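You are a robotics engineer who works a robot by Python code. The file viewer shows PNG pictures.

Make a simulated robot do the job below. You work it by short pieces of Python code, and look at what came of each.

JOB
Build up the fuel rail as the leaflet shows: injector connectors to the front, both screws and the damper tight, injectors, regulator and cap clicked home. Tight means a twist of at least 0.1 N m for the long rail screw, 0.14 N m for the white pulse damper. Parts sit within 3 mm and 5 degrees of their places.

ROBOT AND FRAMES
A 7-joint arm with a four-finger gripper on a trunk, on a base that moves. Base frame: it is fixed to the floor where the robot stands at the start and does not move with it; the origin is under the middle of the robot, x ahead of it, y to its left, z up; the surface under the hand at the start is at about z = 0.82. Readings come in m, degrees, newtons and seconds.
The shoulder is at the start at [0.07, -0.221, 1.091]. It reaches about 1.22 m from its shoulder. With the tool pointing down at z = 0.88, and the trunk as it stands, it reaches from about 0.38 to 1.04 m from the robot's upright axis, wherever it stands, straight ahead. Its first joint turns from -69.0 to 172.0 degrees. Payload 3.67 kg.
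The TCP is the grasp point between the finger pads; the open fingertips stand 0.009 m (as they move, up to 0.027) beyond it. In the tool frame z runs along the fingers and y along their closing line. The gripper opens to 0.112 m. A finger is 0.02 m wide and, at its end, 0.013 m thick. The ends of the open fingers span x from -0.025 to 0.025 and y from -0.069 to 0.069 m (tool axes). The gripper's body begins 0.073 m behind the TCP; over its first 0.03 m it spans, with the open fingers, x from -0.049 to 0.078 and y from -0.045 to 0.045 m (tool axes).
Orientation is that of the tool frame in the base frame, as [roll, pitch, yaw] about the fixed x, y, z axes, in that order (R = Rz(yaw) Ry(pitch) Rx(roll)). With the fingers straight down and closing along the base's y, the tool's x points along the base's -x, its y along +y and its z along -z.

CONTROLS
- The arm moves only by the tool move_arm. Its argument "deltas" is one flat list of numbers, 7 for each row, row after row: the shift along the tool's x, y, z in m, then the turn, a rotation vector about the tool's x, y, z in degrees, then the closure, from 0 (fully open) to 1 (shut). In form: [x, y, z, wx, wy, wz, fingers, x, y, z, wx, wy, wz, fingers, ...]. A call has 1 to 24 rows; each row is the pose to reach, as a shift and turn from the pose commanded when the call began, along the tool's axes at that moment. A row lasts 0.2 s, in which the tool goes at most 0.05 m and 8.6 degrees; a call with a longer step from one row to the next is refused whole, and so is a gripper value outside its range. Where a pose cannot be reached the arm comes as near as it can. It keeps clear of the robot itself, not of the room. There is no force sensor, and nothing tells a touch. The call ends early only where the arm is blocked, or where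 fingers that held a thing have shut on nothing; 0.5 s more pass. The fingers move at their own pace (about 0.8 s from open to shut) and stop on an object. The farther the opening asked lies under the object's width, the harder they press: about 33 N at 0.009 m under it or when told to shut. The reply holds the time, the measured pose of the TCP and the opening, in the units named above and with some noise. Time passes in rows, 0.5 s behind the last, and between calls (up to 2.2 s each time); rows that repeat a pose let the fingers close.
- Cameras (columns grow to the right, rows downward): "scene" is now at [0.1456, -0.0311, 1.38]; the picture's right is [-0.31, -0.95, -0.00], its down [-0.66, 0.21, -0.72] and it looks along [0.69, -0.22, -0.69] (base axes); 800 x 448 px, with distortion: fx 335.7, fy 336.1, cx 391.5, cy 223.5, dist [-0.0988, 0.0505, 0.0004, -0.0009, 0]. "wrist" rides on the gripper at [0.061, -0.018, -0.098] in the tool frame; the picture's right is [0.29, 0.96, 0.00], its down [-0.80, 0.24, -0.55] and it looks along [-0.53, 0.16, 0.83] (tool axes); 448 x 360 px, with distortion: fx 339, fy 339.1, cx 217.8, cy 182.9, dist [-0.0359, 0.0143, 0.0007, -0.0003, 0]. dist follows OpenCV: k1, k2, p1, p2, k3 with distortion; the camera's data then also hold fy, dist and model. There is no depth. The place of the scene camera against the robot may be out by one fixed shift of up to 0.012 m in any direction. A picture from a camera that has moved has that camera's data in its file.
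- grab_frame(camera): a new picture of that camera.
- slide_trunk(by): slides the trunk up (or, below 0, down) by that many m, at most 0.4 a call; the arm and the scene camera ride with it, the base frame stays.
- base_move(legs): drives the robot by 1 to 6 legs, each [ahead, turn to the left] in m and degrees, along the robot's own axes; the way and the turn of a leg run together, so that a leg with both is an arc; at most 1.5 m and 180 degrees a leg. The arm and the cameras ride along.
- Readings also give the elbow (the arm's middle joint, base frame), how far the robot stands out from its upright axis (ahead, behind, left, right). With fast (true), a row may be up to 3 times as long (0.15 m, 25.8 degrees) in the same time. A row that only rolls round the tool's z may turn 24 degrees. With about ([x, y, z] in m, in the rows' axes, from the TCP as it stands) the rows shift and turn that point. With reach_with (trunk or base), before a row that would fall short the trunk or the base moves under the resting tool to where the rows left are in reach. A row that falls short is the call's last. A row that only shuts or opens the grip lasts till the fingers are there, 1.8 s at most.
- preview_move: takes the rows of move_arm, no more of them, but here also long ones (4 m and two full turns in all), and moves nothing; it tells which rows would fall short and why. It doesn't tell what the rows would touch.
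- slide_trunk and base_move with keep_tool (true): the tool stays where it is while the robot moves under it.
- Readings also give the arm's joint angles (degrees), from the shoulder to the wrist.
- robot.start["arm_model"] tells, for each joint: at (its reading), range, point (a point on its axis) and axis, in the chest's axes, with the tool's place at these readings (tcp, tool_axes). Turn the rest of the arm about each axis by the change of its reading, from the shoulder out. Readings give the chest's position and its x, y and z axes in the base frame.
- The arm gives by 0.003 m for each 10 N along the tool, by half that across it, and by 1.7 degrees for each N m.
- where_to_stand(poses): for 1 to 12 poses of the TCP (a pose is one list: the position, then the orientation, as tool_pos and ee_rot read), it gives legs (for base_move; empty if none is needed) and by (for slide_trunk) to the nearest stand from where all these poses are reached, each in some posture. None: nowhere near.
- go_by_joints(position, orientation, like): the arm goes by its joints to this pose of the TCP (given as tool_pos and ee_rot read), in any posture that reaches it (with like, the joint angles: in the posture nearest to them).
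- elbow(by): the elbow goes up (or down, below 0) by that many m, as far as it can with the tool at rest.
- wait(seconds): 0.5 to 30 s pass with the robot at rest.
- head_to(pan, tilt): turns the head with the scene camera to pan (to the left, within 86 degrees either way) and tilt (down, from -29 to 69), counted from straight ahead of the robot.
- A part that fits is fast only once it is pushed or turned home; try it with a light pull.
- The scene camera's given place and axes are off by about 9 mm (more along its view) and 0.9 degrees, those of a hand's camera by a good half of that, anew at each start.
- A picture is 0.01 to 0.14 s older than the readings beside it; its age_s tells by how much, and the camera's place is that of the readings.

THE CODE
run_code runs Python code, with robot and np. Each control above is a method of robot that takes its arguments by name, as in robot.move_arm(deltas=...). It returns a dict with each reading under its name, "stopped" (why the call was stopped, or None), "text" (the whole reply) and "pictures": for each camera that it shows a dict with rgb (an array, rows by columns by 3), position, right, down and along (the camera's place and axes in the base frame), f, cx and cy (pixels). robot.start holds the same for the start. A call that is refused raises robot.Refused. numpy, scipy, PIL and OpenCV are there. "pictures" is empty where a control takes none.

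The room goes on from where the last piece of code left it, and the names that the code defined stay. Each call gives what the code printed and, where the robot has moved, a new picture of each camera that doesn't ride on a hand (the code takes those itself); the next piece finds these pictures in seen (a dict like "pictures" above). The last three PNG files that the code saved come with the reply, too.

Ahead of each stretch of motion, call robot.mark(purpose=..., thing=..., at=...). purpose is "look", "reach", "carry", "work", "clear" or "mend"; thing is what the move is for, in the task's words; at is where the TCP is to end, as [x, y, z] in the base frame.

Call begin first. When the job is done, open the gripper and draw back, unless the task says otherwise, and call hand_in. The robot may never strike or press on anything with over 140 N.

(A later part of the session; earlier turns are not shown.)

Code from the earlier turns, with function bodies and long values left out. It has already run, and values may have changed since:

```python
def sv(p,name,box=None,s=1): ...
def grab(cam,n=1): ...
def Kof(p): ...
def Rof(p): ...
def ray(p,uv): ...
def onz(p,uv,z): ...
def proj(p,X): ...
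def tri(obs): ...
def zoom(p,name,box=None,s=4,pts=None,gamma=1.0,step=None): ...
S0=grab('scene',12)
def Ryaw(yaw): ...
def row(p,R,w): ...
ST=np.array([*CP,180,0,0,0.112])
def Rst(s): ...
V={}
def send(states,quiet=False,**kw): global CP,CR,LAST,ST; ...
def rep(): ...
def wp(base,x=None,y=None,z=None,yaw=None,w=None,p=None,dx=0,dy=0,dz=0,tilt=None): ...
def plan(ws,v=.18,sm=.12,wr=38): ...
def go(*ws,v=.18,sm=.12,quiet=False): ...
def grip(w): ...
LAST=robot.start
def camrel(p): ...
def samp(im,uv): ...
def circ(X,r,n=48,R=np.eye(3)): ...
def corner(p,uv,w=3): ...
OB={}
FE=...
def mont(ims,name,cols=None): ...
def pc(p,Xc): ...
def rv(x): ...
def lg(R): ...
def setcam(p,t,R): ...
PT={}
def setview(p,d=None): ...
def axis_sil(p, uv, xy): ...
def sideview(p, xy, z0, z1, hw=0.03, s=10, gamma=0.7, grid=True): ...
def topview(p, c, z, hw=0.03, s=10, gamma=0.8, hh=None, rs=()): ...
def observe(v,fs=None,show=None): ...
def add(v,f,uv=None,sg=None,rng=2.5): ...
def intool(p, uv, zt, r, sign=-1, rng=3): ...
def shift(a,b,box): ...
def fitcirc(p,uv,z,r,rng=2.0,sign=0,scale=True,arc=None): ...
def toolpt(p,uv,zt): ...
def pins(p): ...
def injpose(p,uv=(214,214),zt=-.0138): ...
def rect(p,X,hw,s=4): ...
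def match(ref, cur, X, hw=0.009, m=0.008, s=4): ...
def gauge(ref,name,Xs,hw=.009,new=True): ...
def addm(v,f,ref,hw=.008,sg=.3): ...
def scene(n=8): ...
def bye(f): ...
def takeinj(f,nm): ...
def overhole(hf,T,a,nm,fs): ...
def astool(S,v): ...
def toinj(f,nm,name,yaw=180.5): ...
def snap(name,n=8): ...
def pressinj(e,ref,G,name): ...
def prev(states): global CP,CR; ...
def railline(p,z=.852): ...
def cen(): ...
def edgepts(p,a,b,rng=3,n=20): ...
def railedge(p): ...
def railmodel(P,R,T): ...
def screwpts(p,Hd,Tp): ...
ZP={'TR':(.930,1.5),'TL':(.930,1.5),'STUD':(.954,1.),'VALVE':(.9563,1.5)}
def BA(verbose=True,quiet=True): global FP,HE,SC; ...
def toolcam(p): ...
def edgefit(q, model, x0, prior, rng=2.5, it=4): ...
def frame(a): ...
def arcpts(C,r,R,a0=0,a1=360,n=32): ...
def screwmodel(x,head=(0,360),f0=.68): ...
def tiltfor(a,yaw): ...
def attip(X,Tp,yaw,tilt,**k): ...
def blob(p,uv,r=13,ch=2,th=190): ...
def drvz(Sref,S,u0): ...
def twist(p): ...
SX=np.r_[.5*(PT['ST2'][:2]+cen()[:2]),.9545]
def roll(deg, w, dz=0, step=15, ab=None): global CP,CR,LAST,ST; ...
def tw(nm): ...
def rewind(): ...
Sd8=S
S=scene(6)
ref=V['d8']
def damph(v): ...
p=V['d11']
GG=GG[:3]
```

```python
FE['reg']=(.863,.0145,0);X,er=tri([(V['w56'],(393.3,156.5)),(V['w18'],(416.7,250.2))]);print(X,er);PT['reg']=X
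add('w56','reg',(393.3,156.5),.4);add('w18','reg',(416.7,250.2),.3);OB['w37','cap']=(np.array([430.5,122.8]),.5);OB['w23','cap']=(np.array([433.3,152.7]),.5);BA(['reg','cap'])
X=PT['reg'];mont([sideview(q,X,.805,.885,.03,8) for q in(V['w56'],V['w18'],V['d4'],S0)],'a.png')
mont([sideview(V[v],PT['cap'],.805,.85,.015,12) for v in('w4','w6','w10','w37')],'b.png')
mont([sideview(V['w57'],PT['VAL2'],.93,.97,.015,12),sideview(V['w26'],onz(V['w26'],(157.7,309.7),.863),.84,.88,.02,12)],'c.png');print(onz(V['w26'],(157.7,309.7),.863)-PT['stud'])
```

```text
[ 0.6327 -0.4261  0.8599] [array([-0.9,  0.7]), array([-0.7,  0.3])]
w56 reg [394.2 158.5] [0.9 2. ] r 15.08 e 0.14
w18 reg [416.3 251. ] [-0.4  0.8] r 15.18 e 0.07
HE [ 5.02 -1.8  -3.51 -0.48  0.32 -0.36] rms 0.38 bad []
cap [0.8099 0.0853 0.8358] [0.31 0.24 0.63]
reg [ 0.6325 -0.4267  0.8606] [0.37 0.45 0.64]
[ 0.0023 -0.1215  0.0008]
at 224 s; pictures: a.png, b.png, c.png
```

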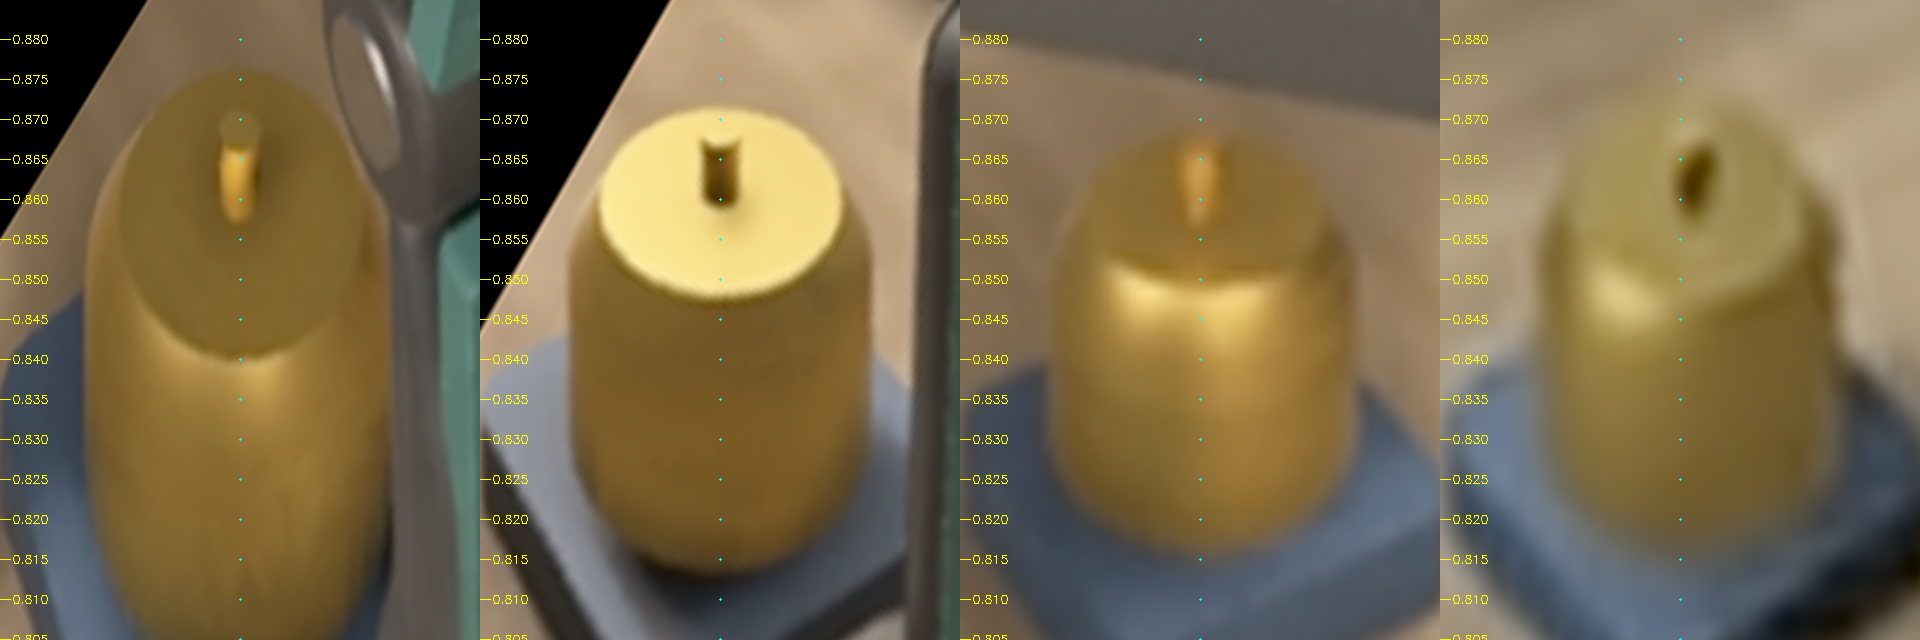

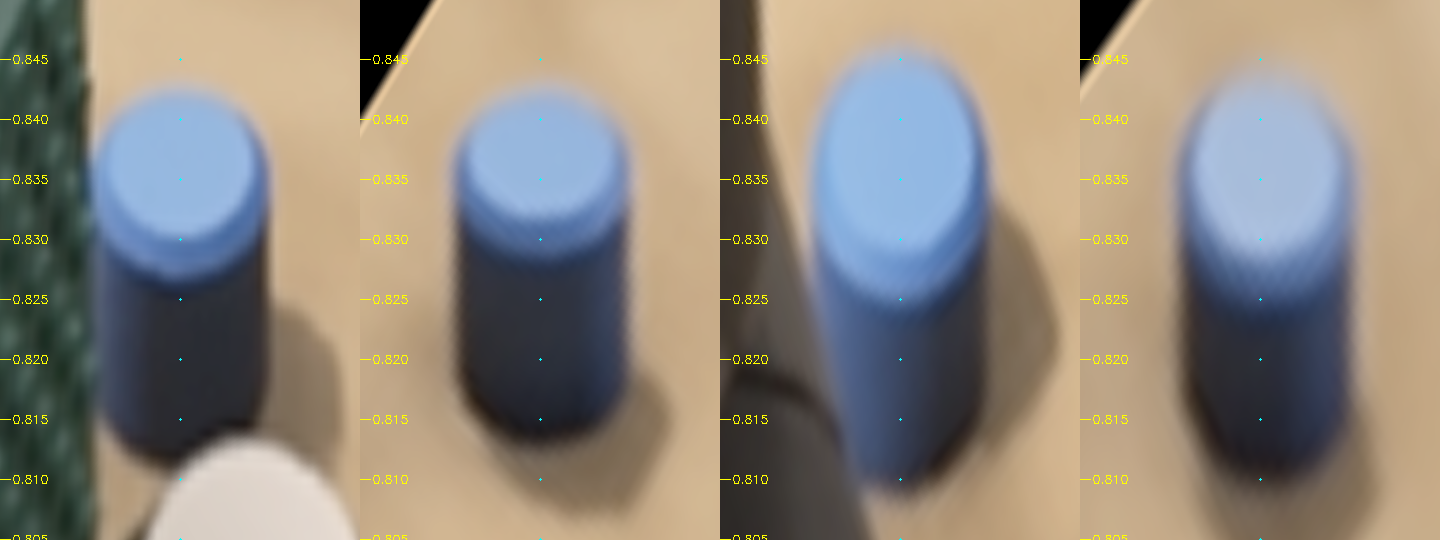

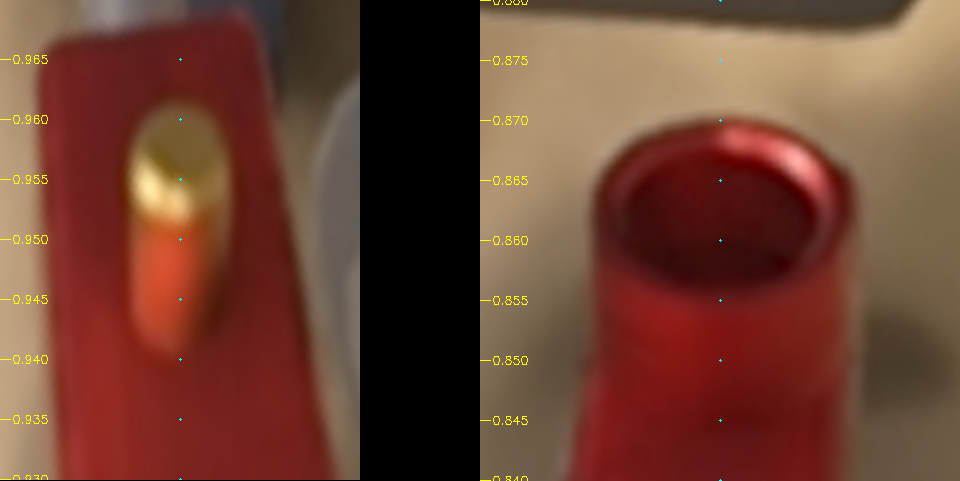

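```python
robot.mark(purpose='clear',thing='pulse damper',at=[*ST[:2],1.015])
send([wp(ST,w=.046)])
X=PT['cap'];assert np.linalg.norm(X-[.81,.085,.836])<.003
robot.mark(purpose='reach',thing='blue cap',at=[X[0],X[1],0.851])
go(dict(z=1.018,v=.1),dict(p=[.785,-.085,1.018],yaw=175,w=.04),v=.18)
p=snap('w59');zoom(p,'b.png',None,2)
go(dict(p=[.805,.06,.975],yaw=180.5),dict(p=[X[0]-.0004,X[1],.877],w=.032,v=.13),v=.19)
p=snap('w60');u,rr,e_=fitcirc(p,proj(p,X),X[2],.0061,rng=3,sign=-1);print(u,rr,e_,onz(p,u,X[2])-X)
zoom(p,'a.png',(160,70,280,190),7,proj(p,circ(onz(p,u,X[2]),rr,16)),gamma=.7);
```

```text
t224.6 cmd [  0.7687  -0.1938   0.9752 158.       0.       0.       0.046 ] err mm [ 0.6  0.4 -0.3] rot [ 0.02 -0.22  0.4 ] w 0.0463 j7 54.6 chz 1.0918
t226.8 cmd [  0.785  -0.085   1.018 175.      0.      0.      0.04 ] err mm [ 0.8  0.9 -0.4] rot [ 0.08 -0.21  0.  ] w 0.0391 j7 44.5 chz 1.0913
t229.5 cmd [  0.8095   0.0853   0.877  180.5      0.       0.       0.032 ] err mm [-0.2  0.9 -1. ] rot [-0.3 -0.  -0.1] w 0.0312 j7 47.9 chz 1.0913
[213.4077 139.011 ] 0.006043001625004894 0.08118911296013194 [-0.0001  0.0005  0.    ]
at 230 s; pictures: scene, b.png, a.png
```

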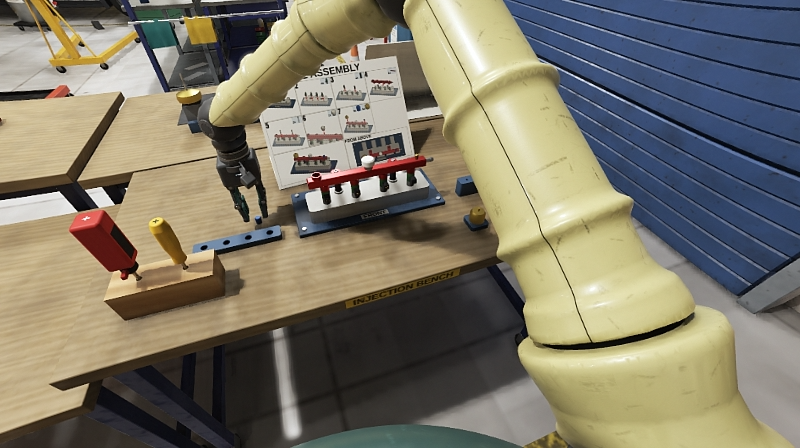

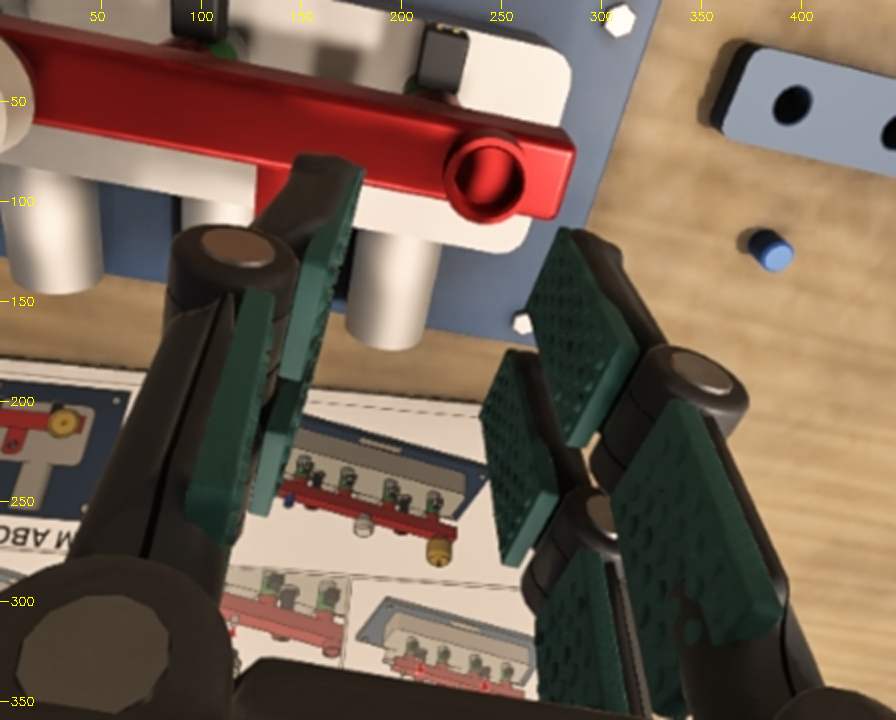

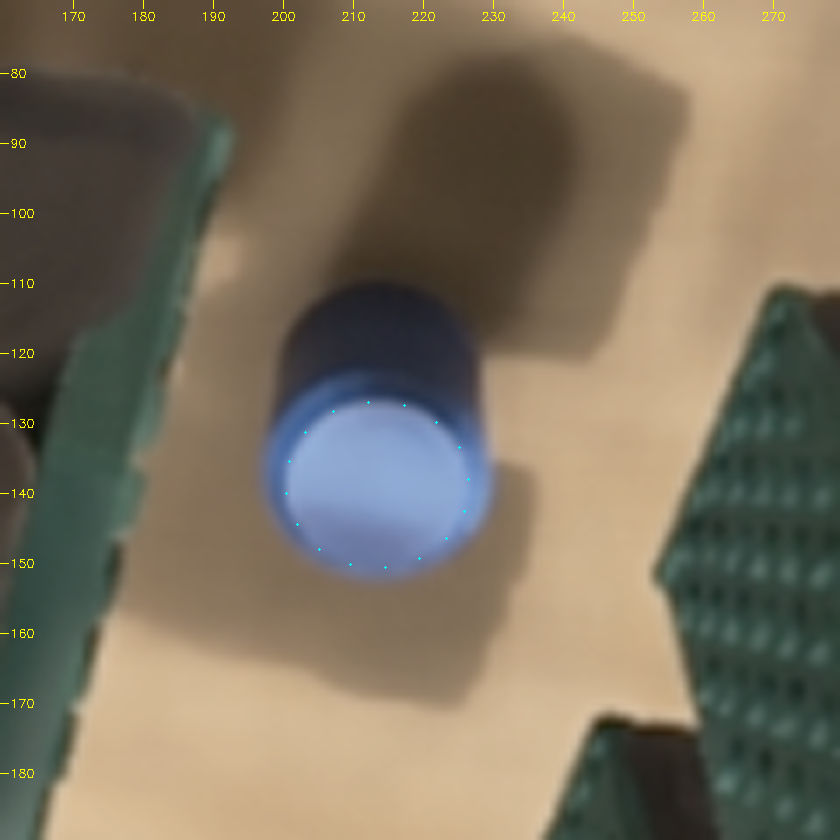

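```python
c=onz(p,u,X[2])-p['P']-p['R']@[-.0005,0,.04];print(c);assert np.abs(c[:2]).max()<.003
go(dict(z=.8517,dx=c[0],dy=c[1],w=.026),v=.05);grip(0);assert .007<LAST['grip_width']<.016
p=snap('g7');ZC=p['P'][2]-X[2];T=intool(p,proj(p,p['P']+p['R']@[0,0,ZC]),ZC,.0061,-1,3);bye('cap')
Vv=PT['VAL2'];assert np.linalg.norm(Vv-[.7707,-.3175,.956])<.003
robot.mark(purpose='carry',thing='blue cap',at=[*Vv[:2],0.976])
go(dict(dz=.04,v=.1),dict(p=[.806,.04,.985]),dict(p=[.797,-.08,1.025]),dict(p=[.79,-.25,1.025]),dict(p=[.785,-.318,1.012],v=.13),v=.21)
p=snap('w61');zoom(p,'a.png',None,3,proj(p,[Vv,PT['SCR']]),gamma=.8);
```

```text
[-0.0001 -0.     -0.0004]
t231.0 cmd [  0.8093   0.0853   0.8517 180.5      0.       0.       0.026 ] err mm [-0.3 -1.1  0. ] rot [-0.3 -0.  -0.1] w 0.0252 j7 48.0 chz 1.0913
t231.7 cmd [  0.8093   0.0853   0.8517 180.5      0.       0.       0.    ] err mm [-0.4  1.4  0.2] rot [-0.3 -0.  -0.1] w 0.0101 j7 48.0 chz 1.0913
uv [213.5 167.2] tool mm [-0.98  0.21 16.01] r 6.17 e 0.35
t235.5 cmd [  0.785  -0.318   1.012 180.5     0.      0.      0.   ] err mm [ 0.  -0.8  1.3] rot [-0.   0.2 -0.1] w 0.0101 j7 26.3 chz 1.0922
at 235 s; pictures: scene, a.png
```

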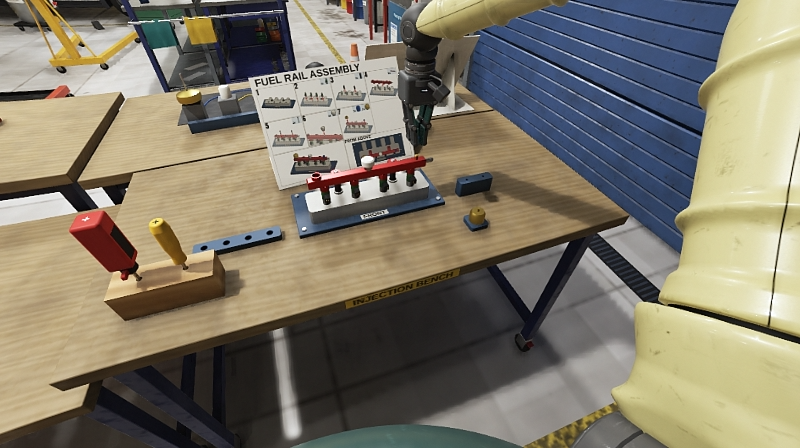

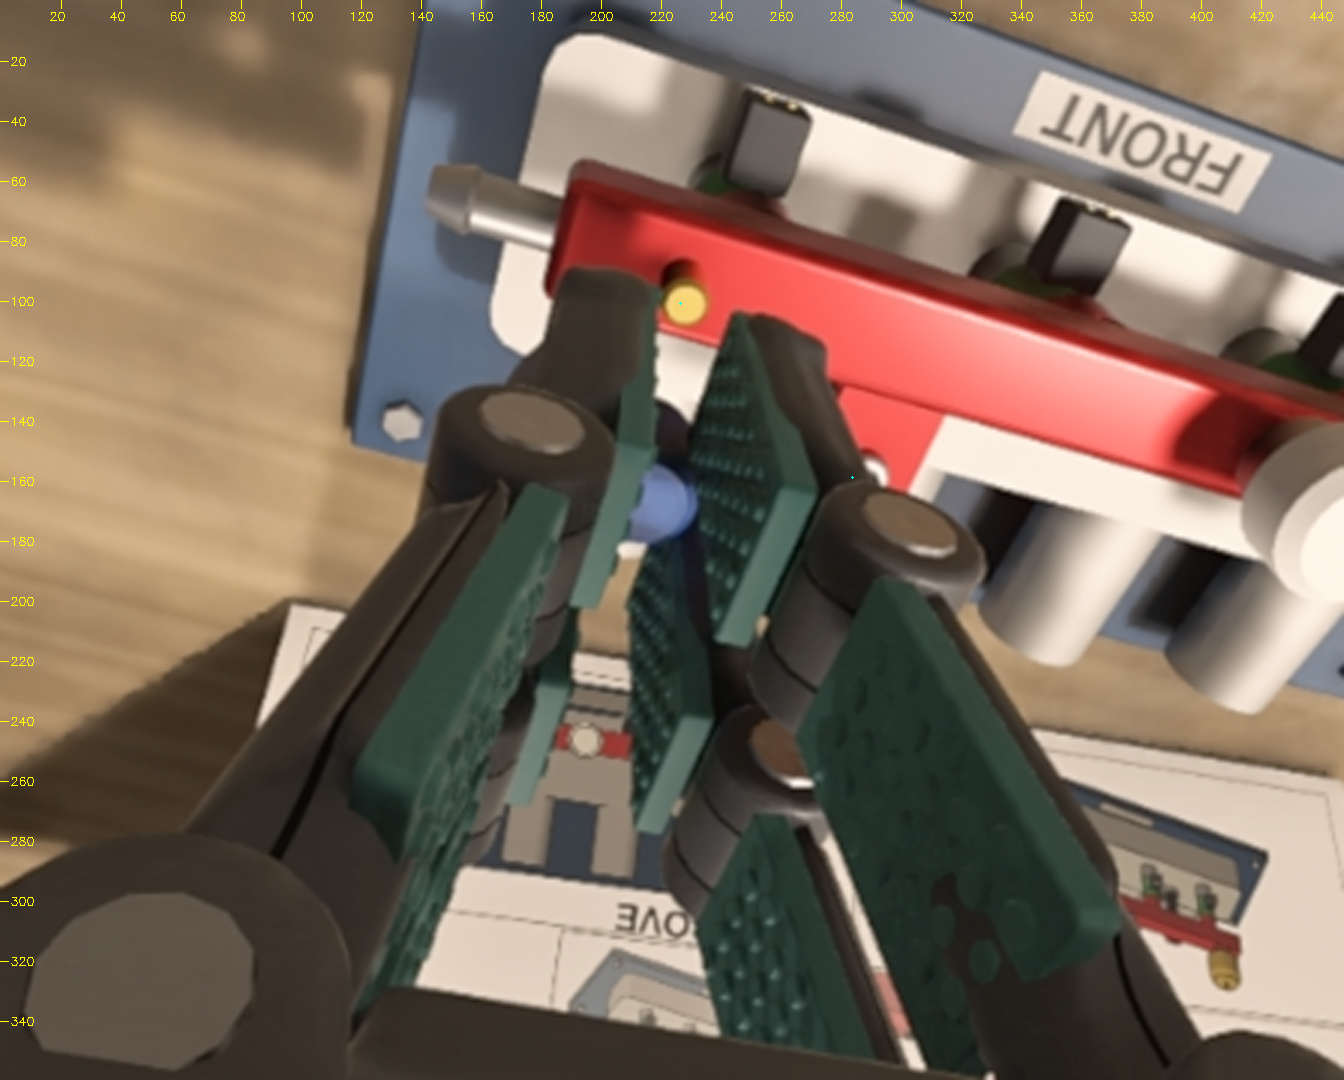

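```python
add('w61','VAL2',(228.2,101.3),rng=1.5);[addm('w61',f,'w11',.0075,.25) for f in('labF','labT')];addm('w61','boltBR','w31');BA(['VAL2','VALVE']);print(p['d'])
T=np.array([-.0007,.0001,ZC]);Cb=T+[0,0,.0155]
def cappts(p):return proj(toolcam(p),np.r_[circ(T,.0061,20),circ(Cb,.0074,20)])
i0=zoom(p,None,(185,115,250,195),10,cappts(p),gamma=.6)
Vv=PT['VAL2'];assert np.linalg.norm(Vv-[.7707,-.3175,.956])<.003
go(attip(Vv+[0,0,.012],Cb,180.5,[0,0]),dict(dz=-.007,v=.025),v=.04)
p=snap('w62');[addm('w62',f,'w61',.0075,.25) for f in('labF','labT','boltBR')];BA(['VAL2']);e=PT['VAL2']-p['P']-p['R']@Cb;print(p['d'],e*1e3)
S=scene();mont([i0,zoom(p,None,(185,115,250,195),10,cappts(p),gamma=.6),sideview(S,Vv,.93,.995,.02,10)],'a.png')
```

```text
w61 VAL2 [228.1 101.2] [-0.1 -0.1] r 3.08 e 0.09
w61 labF match 0.99 [1.5 1. ]
w61 labT match 0.99 [1.5 1. ]
w61 boltBR match 0.98 [1.7 1.1]
HE [ 4.98 -1.8  -3.54 -0.48  0.33 -0.36] rms 0.38 bad []
VAL2 [ 0.7712 -0.3166  0.9559] [0.26 0.26 0.56]
VALVE [ 0.7704 -0.3176  0.9563] [0.3  0.37 1.5 ]
[-0.2199 -1.7369  0.5342 -0.0229  0.1321 -0.0906]
t236.9 cmd [  0.7705  -0.3167   0.9924 180.5      0.       0.       0.    ] err mm [ 1.  -0.7 -0.9] rot [-0.   0.2 -0.1] w 0.0101 j7 27.7 chz 1.0922
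w62 labF match 0.99 [-0.5  0.7]
w62 labT match 0.99 [-0.5  0.8]
w62 boltBR match 0.98 [0.5 0.5]
HE [ 4.97 -1.81 -3.53 -0.48  0.33 -0.36] rms 0.38 bad []
VAL2 [ 0.7713 -0.3166  0.9559] [0.26 0.25 0.56]
[ 0.1101 -0.6716 -0.2371  0.0309  0.1037 -0.1078] [-0.0416  0.6748 -4.7635]
at 237 s; pictures: scene, a.png
```

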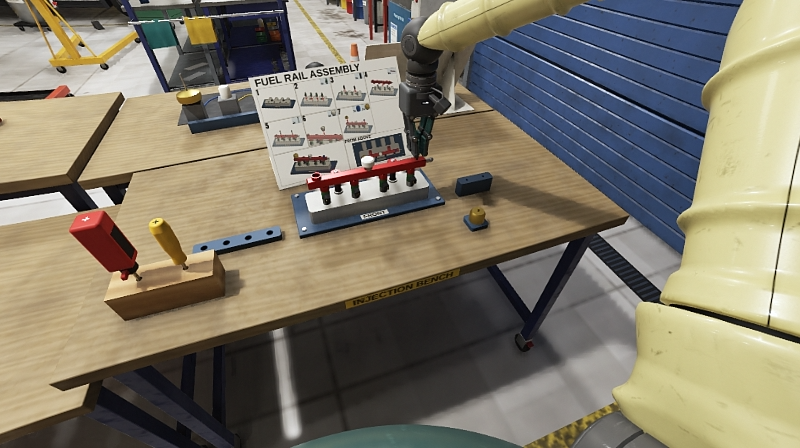

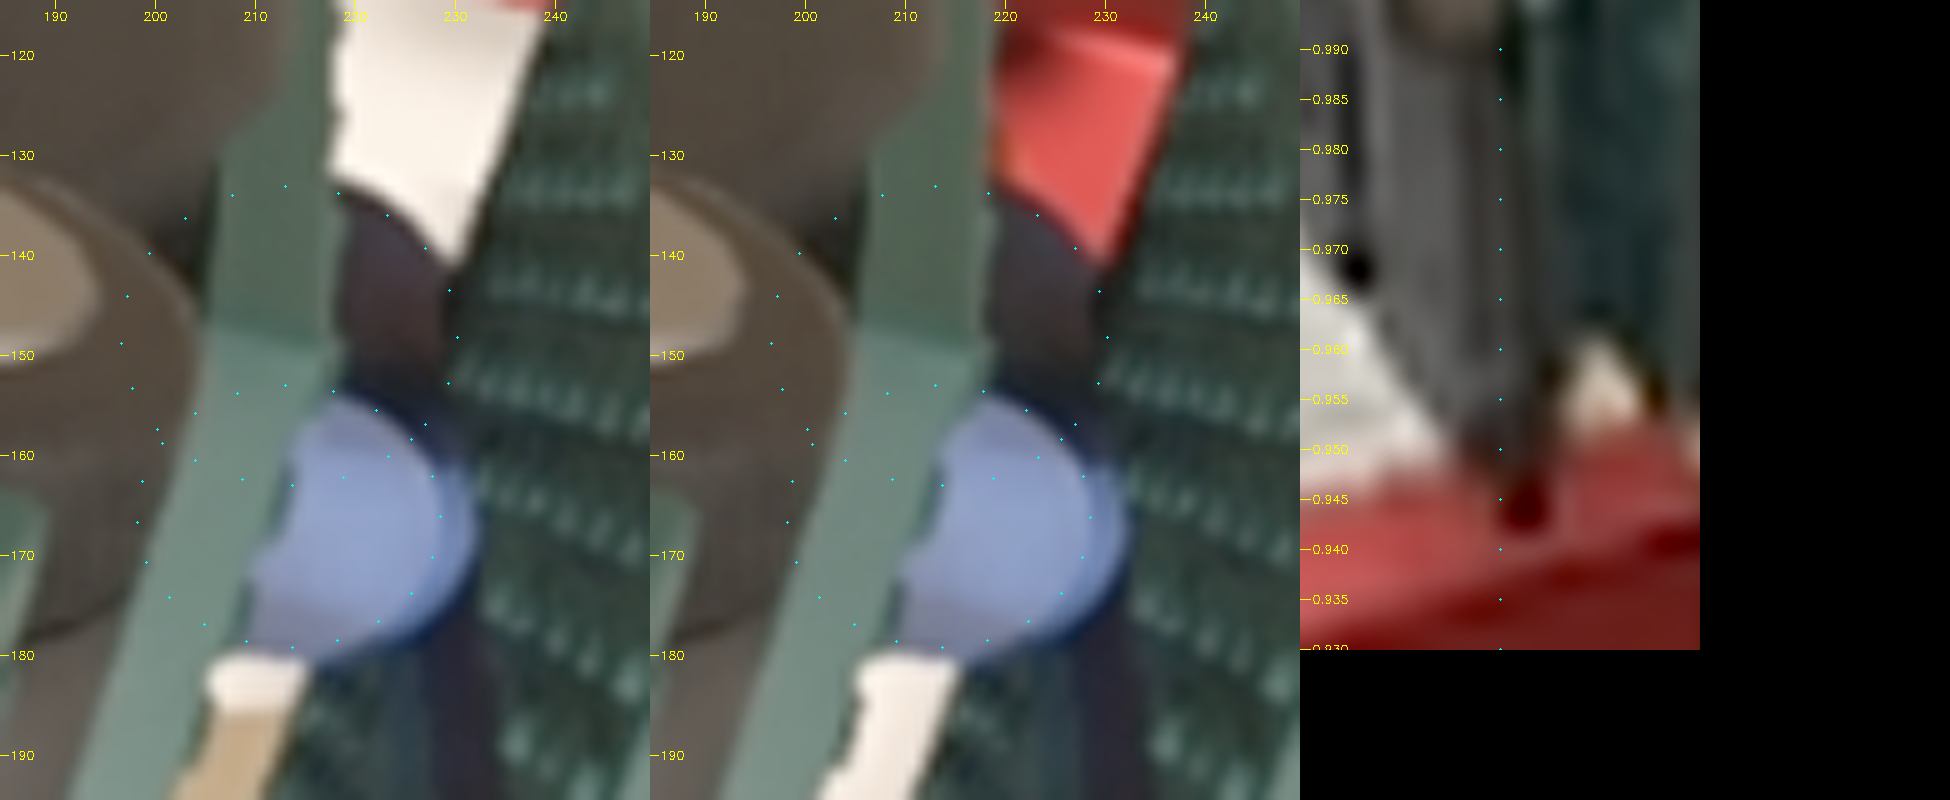

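```python
robot.mark(purpose='work',thing='blue cap',at=[*Vv[:2],0.9755])
G=['labF','labT','boltBR',onz(V['w61'],(156,66),.9335)]
go(dict(dx=e[0]+.0002,dy=e[1]-.0001,dz=-.003),dict(z=.9765),v=.02)
p=gauge('w62','c1',G,.006);print(shift(V['w62'],p,(212,152,234,182)))
assert p['d'][2]<2.5
go(dict(z=.9695),v=.02)
p=gauge('w62','c2',G,.006);print(shift(V['w62'],p,(212,152,234,182)));zoom(p,'a.png',(185,115,250,195),10,cappts(p),gamma=.6);
```

```text
t238.4 cmd [  0.7707  -0.3162   0.9765 180.5      0.       0.       0.    ] err mm [ 0.5 -0.   2.3] rot [-0.   0.2 -0.1] w 0.0101 j7 28.2 chz 1.0919
c1 actual [ 0.7709 -0.3169  0.9783] dev [ 0.15 -0.7   1.75  0.02 -0.02 -0.17] match [1.0, 0.99, 0.98, 0.94] rms 0.77
[ 0.02 -0.02  1.  ]
t239.3 cmd [  0.7707  -0.3162   0.9695 180.5      0.       0.       0.    ] err mm [0.7 0.3 7.3] rot [-0.1 -0.2 -0.1] w 0.0101 j7 28.3 chz 1.091
c2 actual [ 0.7702 -0.3169  0.9771] dev [-0.47 -0.69  7.65 -0.03 -0.28 -0.17] match [1.0, 0.99, 0.98, 0.95] rms 0.78
[ 0.03 -0.11  1.  ]
at 239 s; pictures: scene, a.png
```

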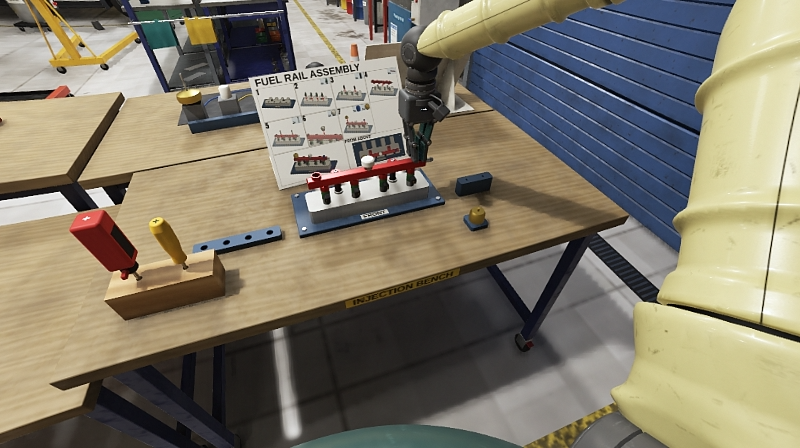

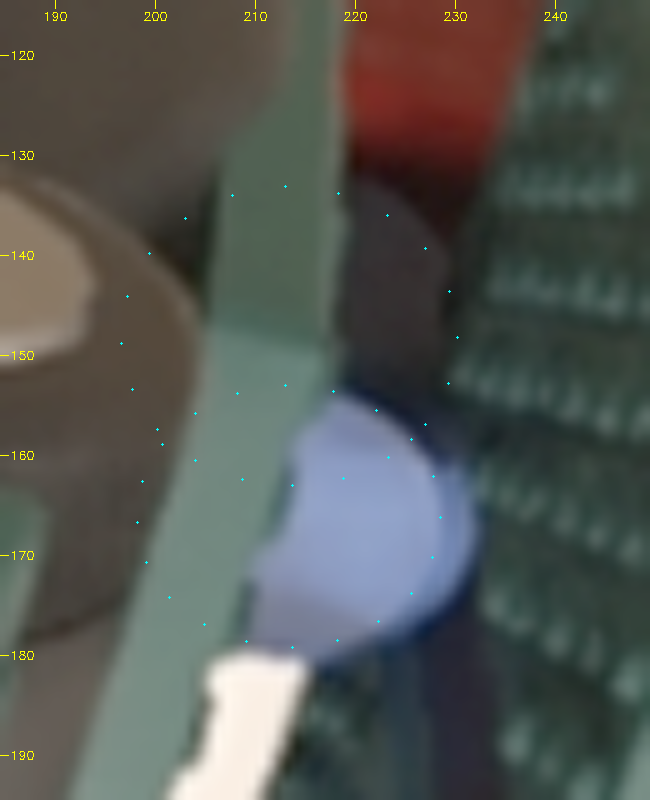

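```python
go(dict(z=p['P'][2]+.0017),v=.03)
p=gauge('w62','c3',G,.006);print(shift(V['c2'],p,(212,152,234,182)))
```

```text
t240.1 cmd [  0.7707  -0.3162   0.9788 180.5      0.       0.       0.    ] err mm [ 0.9  0.2 -1.9] rot [ 0.2  0.2 -0. ] w 0.0101 j7 28.1 chz 1.09
c3 actual [ 0.7704 -0.317   0.9771] dev [-0.28 -0.85 -1.71  0.23 -0.03 -0.14] match [1.0, 0.99, 0.99, 0.95] rms 1.09
[ 0.03 -0.03  1.  ]
at 240 s; pictures: scene
```

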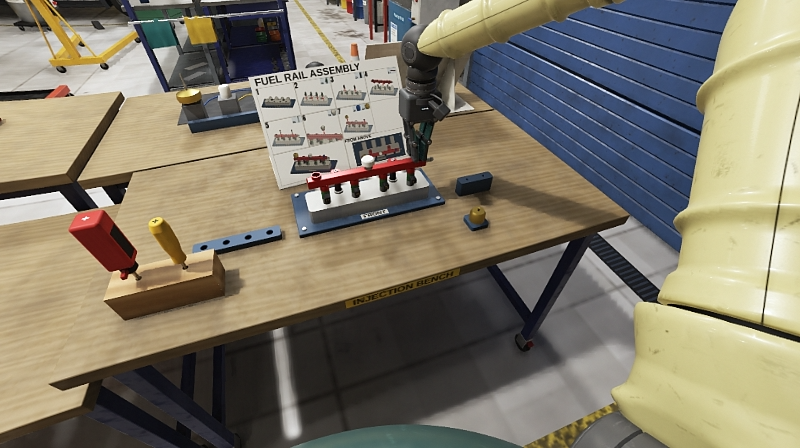

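```python
robot.mark(purpose='clear',thing='blue cap',at=[*ST[:2],1.005])
send([wp(ST,z=.9772,w=.03)])
X=PT['reg'];assert np.linalg.norm(X-[.6325,-.4267,.8606])<.003
robot.mark(purpose='reach',thing='regulator',at=[X[0],X[1],0.861])
go(dict(z=1.01,v=.09),dict(p=[.70,-.375,1.0],w=.062),dict(p=[X[0]+.003,X[1]+.003,.945]),dict(p=[X[0]-.0008,X[1]+.0005,.91],v=.1),v=.18)
p=snap('w63');u,rr,e_=fitcirc(p,proj(p,X),X[2],.0151,rng=3.5,sign=0);print(u,rr,e_,onz(p,u,X[2])-X)
zoom(p,'a.png',(140,50,300,200),6,proj(p,circ(onz(p,u,X[2]),rr,24)),gamma=.7);
```

```text
t241.1 cmd [  0.7707  -0.3162   0.9772 180.5      0.       0.       0.03  ] err mm [0.8 0.3 0.1] rot [ 0.2  0.2 -0. ] w 0.0299 j7 28.0 chz 1.0903
t244.4 cmd [  0.6317  -0.4262   0.91   180.5      0.       0.       0.062 ] err mm [1.1 0.4 1. ] rot [ 0.1 -0.2 -0.1] w 0.0615 j7 30.2 chz 1.0908
[212.656 129.091] 0.015130693320527893 0.09925888049525199 [0.0001 0.0003 0.    ]
at 244 s; pictures: scene, a.png
```

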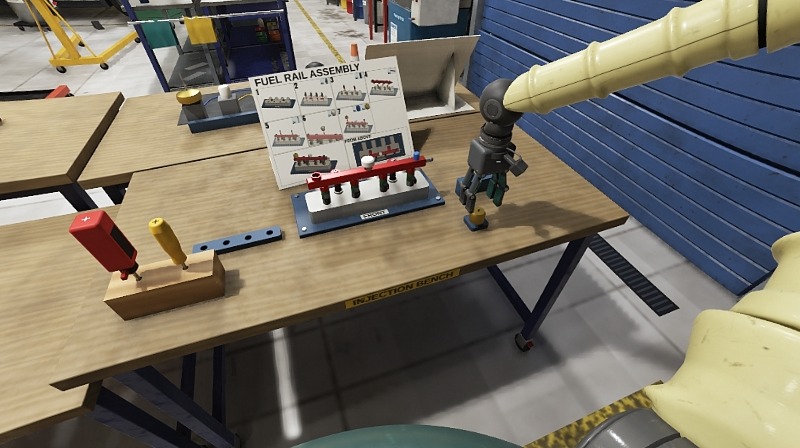

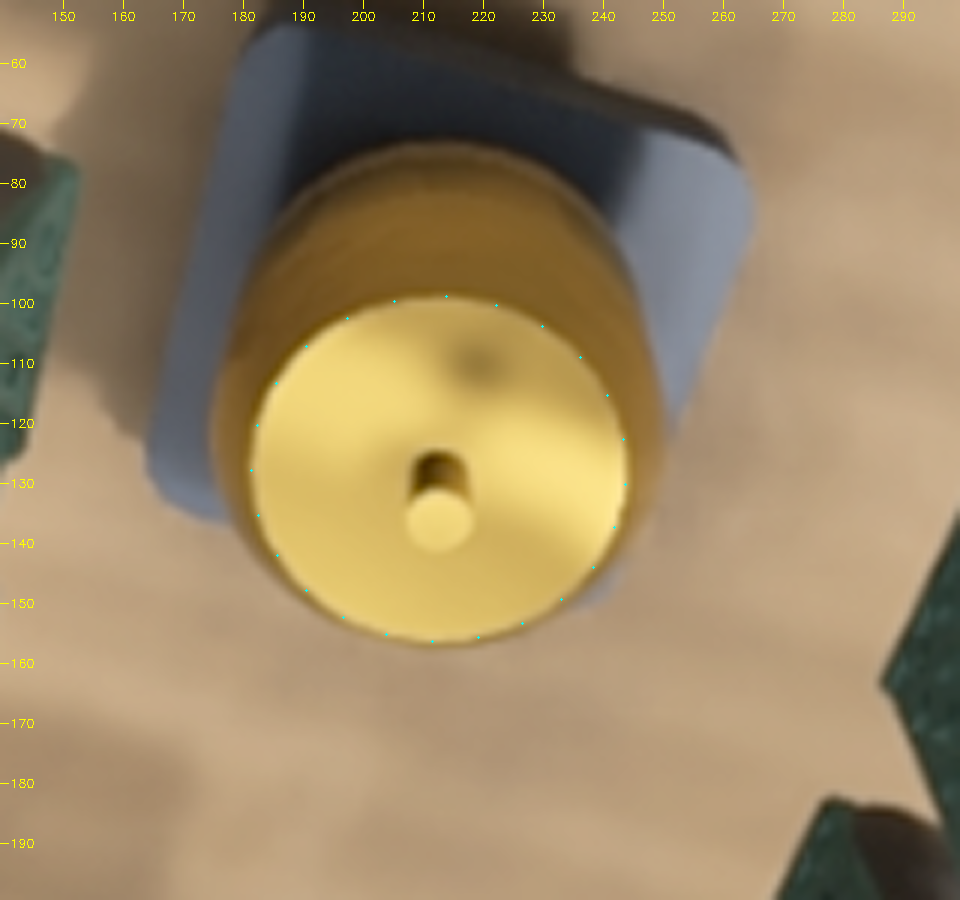

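```python
c=onz(p,u,X[2])-p['P']-p['R']@[-.0007,0,.05];print(c);assert np.abs(c[:2]).max()<.003
go(dict(z=.8615,dx=c[0],dy=c[1],w=.054),v=.07);grip(0);assert .034<LAST['grip_width']<.04
p=snap('g8');ZG=p['P'][2]-X[2];T=intool(p,proj(p,p['P']+p['R']@[-.0007,0,ZG]),ZG,.0151,0,3.5);bye('reg')
robot.mark(purpose='carry',thing='regulator',at=[.7685,-.0735,0.986])
go(dict(dz=.03,v=.07),dict(p=[.665,-.33,.97]),dict(p=[.725,-.15,1.03]),dict(p=[.779,-.078,1.028],v=.13),v=.2)
p=snap('w64');T=intool(p,proj(p,p['P']+p['R']@T),ZG,.0151,0,3)
zoom(p,'a.png',None,3,proj(p,circ(PT['SOCK'],.011,16)),gamma=.8)
mont([topview(V[v],[.7686,-.0733],.955,.018,14,.8,rs=(8.5,11)) for v in('w59','w64')],'b.png')
```

```text
[-0.0007 -0.0005 -0.0001]
t245.8 cmd [  0.631   -0.4267   0.8615 180.5      0.       0.       0.054 ] err mm [ 0.4 -1.6  0.7] rot [ 0.2  0.  -0.1] w 0.0538 j7 31.8 chz 1.091
t246.5 cmd [  0.631   -0.4267   0.8615 180.5      0.       0.       0.    ] err mm [ 0.6 -0.3  0.7] rot [ 0.5  0.  -0.1] w 0.0362 j7 31.6 chz 1.091
uv [213.3 188.5] tool mm [-1.44  0.3   1.39] r 15.2 e 0.09
t250.6 cmd [  0.779  -0.078   1.028 180.5     0.      0.      0.   ] err mm [-0.5  1.6 -0.2] rot [ 0.1  0.  -0.2] w 0.0362 j7 41.5 chz 1.0908
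uv [213.3 188.6] tool mm [-1.44  0.29  1.39] r 15.18 e 0.13
at 251 s; pictures: scene, a.png, b.png
```

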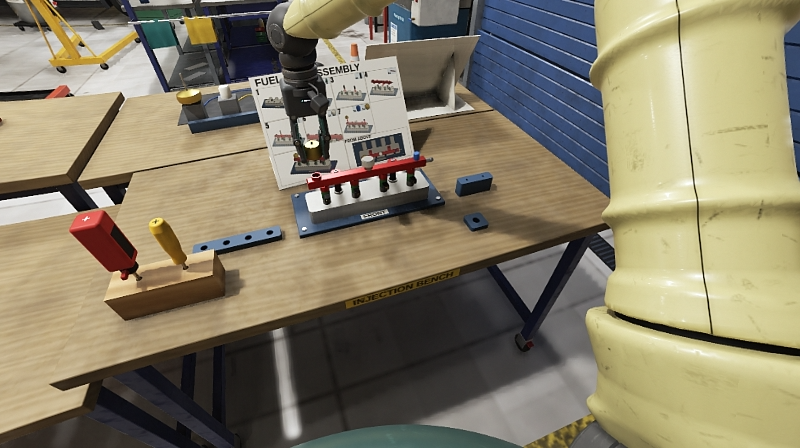

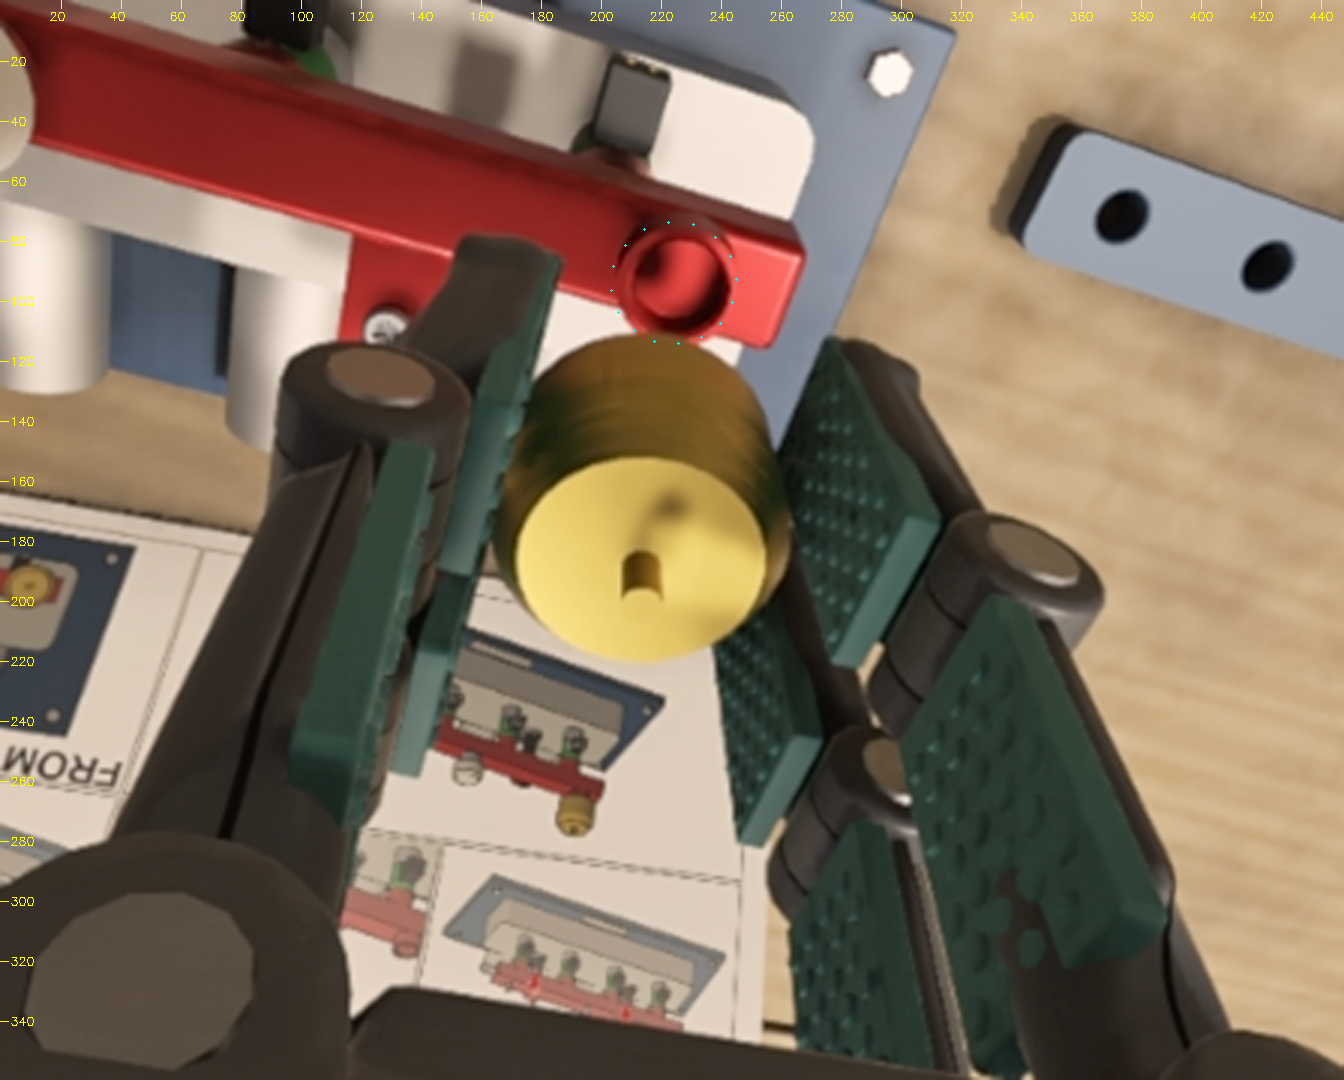

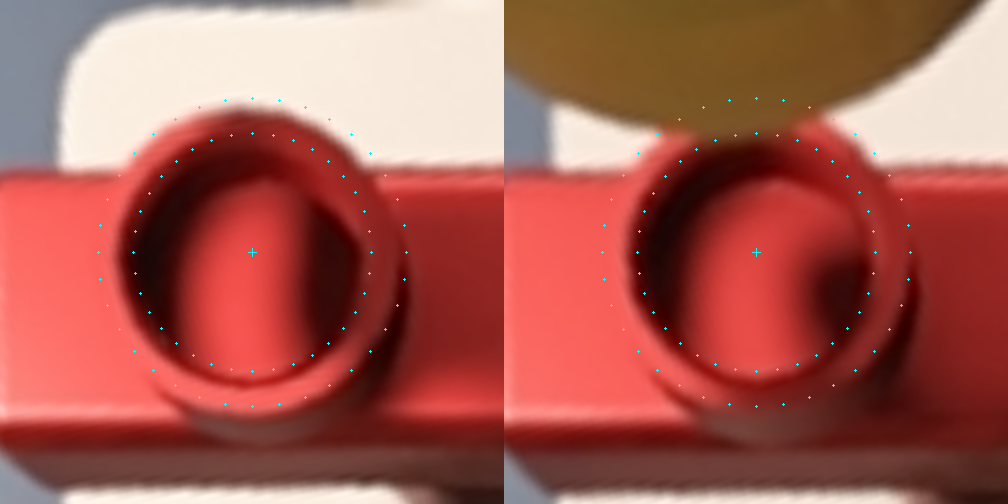

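```python
OB['w64','SOCK']=(proj(V['w64'],[.7686-.0007,-.0733+.00025,.955]),.4);OB['w59','SOCK']=(proj(V['w59'],[.7686-.00085,-.0733+.00055,.955]),.4);ZP['SOCK']=(.9548,.7)
addm('w64','boltFL','w5');addm('w59','boltFL','w5');BA(['SOCK']);print(p['d'])
K=PT['SOCK'];assert np.linalg.norm(K-[.7685,-.0733,.955])<.003
Rb=np.array([T[0]*.85,T[1]*.85,ZG+.0406])
go(attip(K+[0,0,.013],Rb,180.5,[0,0]),dict(dz=-.008,v=.025),v=.045)
p=snap('w65');G=['boltFL',onz(V['w64'],(373.7,72),.835),onz(V['w64'],(210,38),.9025)];p=gauge('w64','w65',G,.008,False);e=K-p['P']-p['R']@Rb;print(e*1e3)
S=scene();mont([sideview(S,K,.93,1.02,.03,8),zoom(p,None,None,2)],'a.png')
```

```text
w64 boltFL match 0.99 [-1.  -0.3]
w59 boltFL match 0.99 [-0.5  0.1]
HE [ 4.93 -1.81 -3.52 -0.49  0.34 -0.36] rms 0.38 bad []
SOCK [ 0.7679 -0.0726  0.9548] [0.37 0.28 0.7 ]
[-0.4058  1.5794 -0.1244  0.1685 -0.0307 -0.0985]
t252.1 cmd [  0.7667  -0.0729   1.0018 180.5      0.       0.       0.    ] err mm [ 0.7 -1.   1.4] rot [ 0.1  0.  -0.2] w 0.0362 j7 42.8 chz 1.0908
w65 actual [ 0.7679 -0.0735  1.0033] dev [ 1.28 -0.6   1.52  0.16  0.32  0.04] match [0.99, 1.0, 0.92] rms 1.86
[-1.0495  0.4855 -6.5101]
at 252 s; pictures: scene, a.png
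```

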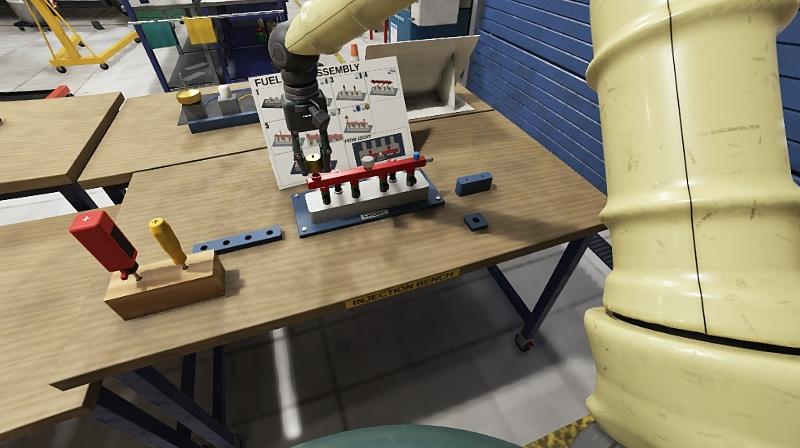

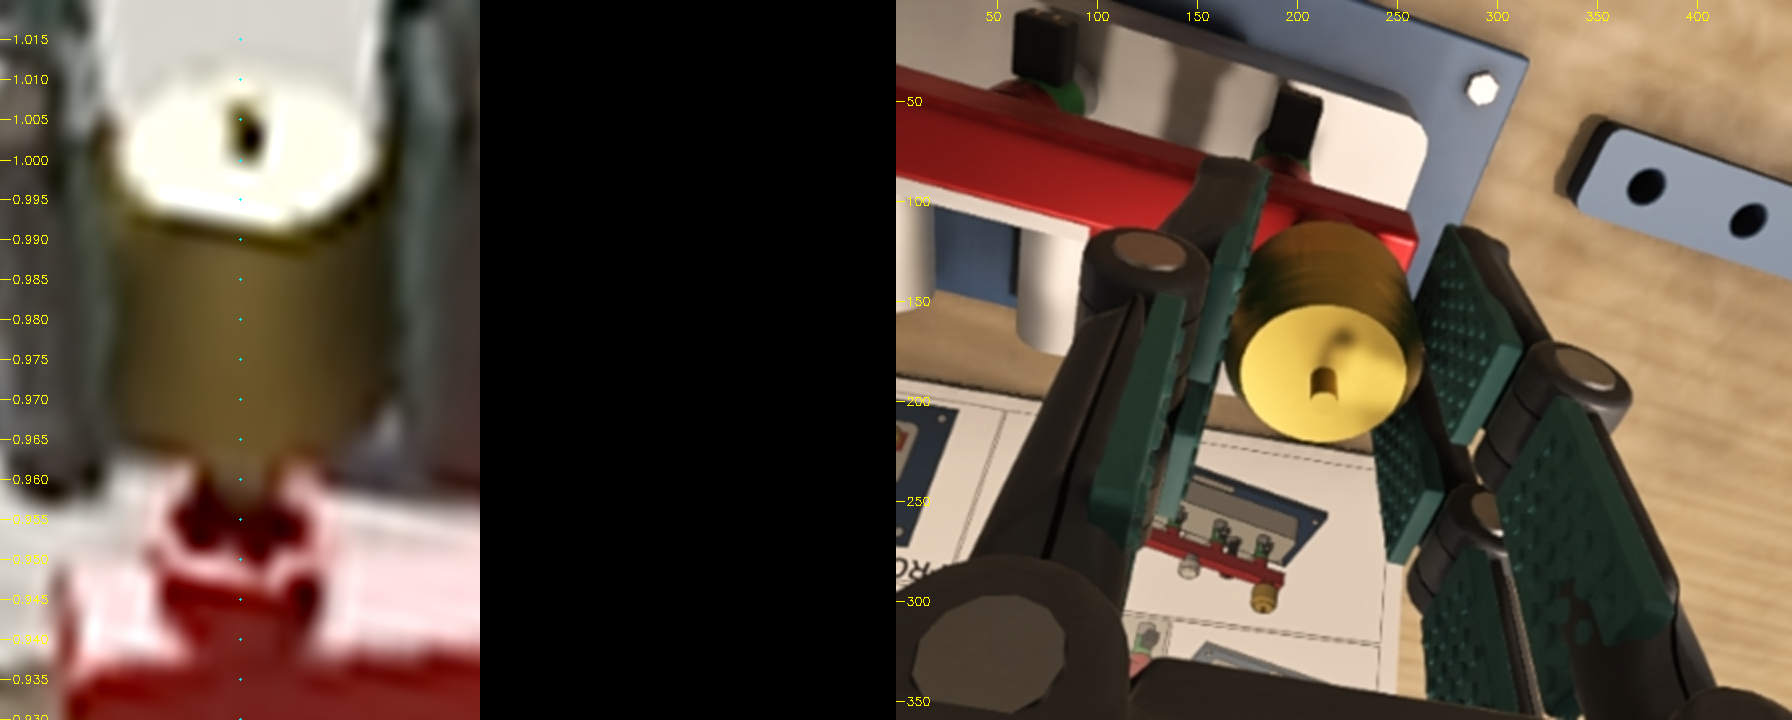

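```python
G=['boltFL',onz(V['w64'],(373.7,72),.835),onz(V['w64'],(422,89),.835)];p=gauge('w64','w65',G,.008,False);e=K+[.0002,-.0002,0]-p['P']-p['R']@Rb;print(e*1e3);assert np.abs(e[:2]).max()<.002
G+=[onz(p,(73,22),.9025)]
robot.mark(purpose='work',thing='regulator',at=[*K[:2],0.9865])
go(dict(dx=e[0],dy=e[1],dz=-.004),dict(z=.987),v=.022)
p=gauge('w65','q1',G,.008);print(shift(V['w65'],p,(195,175,235,225)))
assert p['d'][2]<4
go(dict(z=.978),v=.02)
p=gauge('w65','q2',G,.008);print(shift(V['w65'],p,(195,175,235,225)))
```

```text
w65 actual [ 0.7667 -0.0734  1.0028] dev [ 0.08 -0.53  1.02  0.19  0.01 -0.12] match [0.99, 1.0, 1.0] rms 0.48
[ 0.1282  0.1898 -6.0207]
t253.5 cmd [  0.7668  -0.0727   0.987  180.5      0.       0.       0.    ] err mm [-0.2  0.4  0.4] rot [ 0.1  0.  -0.2] w 0.0362 j7 43.4 chz 1.0903
q1 actual [ 0.7672 -0.0729  0.988 ] dev [ 0.42 -0.2   1.01  0.18  0.03 -0.13] match [0.99, 1.0, 1.0, 0.99] rms 0.42
[-0.04  0.22  0.93]
t254.6 cmd [  0.7668  -0.0727   0.978  180.5      0.       0.       0.    ] err mm [ 0.6 -0.2  9.2] rot [ 0.3 -0.3 -0.1] w 0.0362 j7 43.5 chz 1.091
q2 actual [ 0.7671 -0.073   0.986 ] dev [ 0.35 -0.31  8.05  0.33 -0.35 -0.12] match [1.0, 1.0, 0.99, 1.0] rms 0.46
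[-0.17  0.33  0.93]
at 255 s; pictures: scene
```

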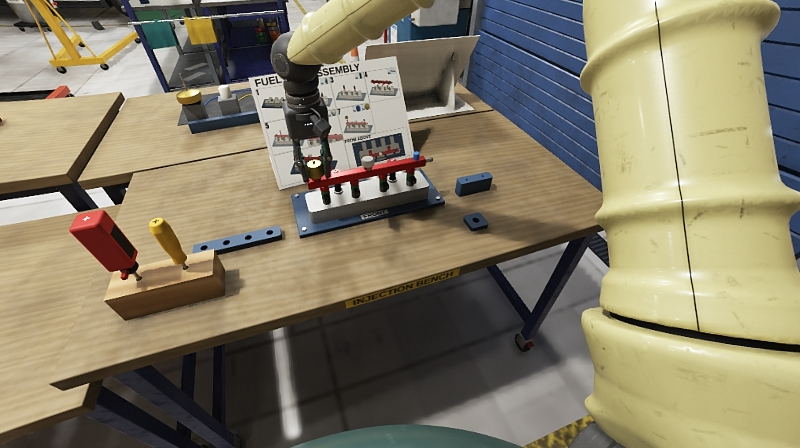

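```python
go(dict(z=p['P'][2]+.002),v=.03)
p=gauge('w65','q3',G,.008);print(shift(V['q2'],p,(195,175,235,225)))
```

```text
t255.4 cmd [  0.7668  -0.0727   0.988  180.5      0.       0.       0.    ] err mm [ 0.6 -0.2 -0.8] rot [ 0.3 -0.1 -0.1] w 0.0362 j7 43.4 chz 1.0904
q3 actual [ 0.7672 -0.073   0.9861] dev [ 0.46 -0.29 -1.99  0.3  -0.2  -0.12] match [0.99, 1.0, 0.99, 1.0] rms 0.53
[ 0.   -0.05  1.  ]
at 255 s; pictures: scene
```

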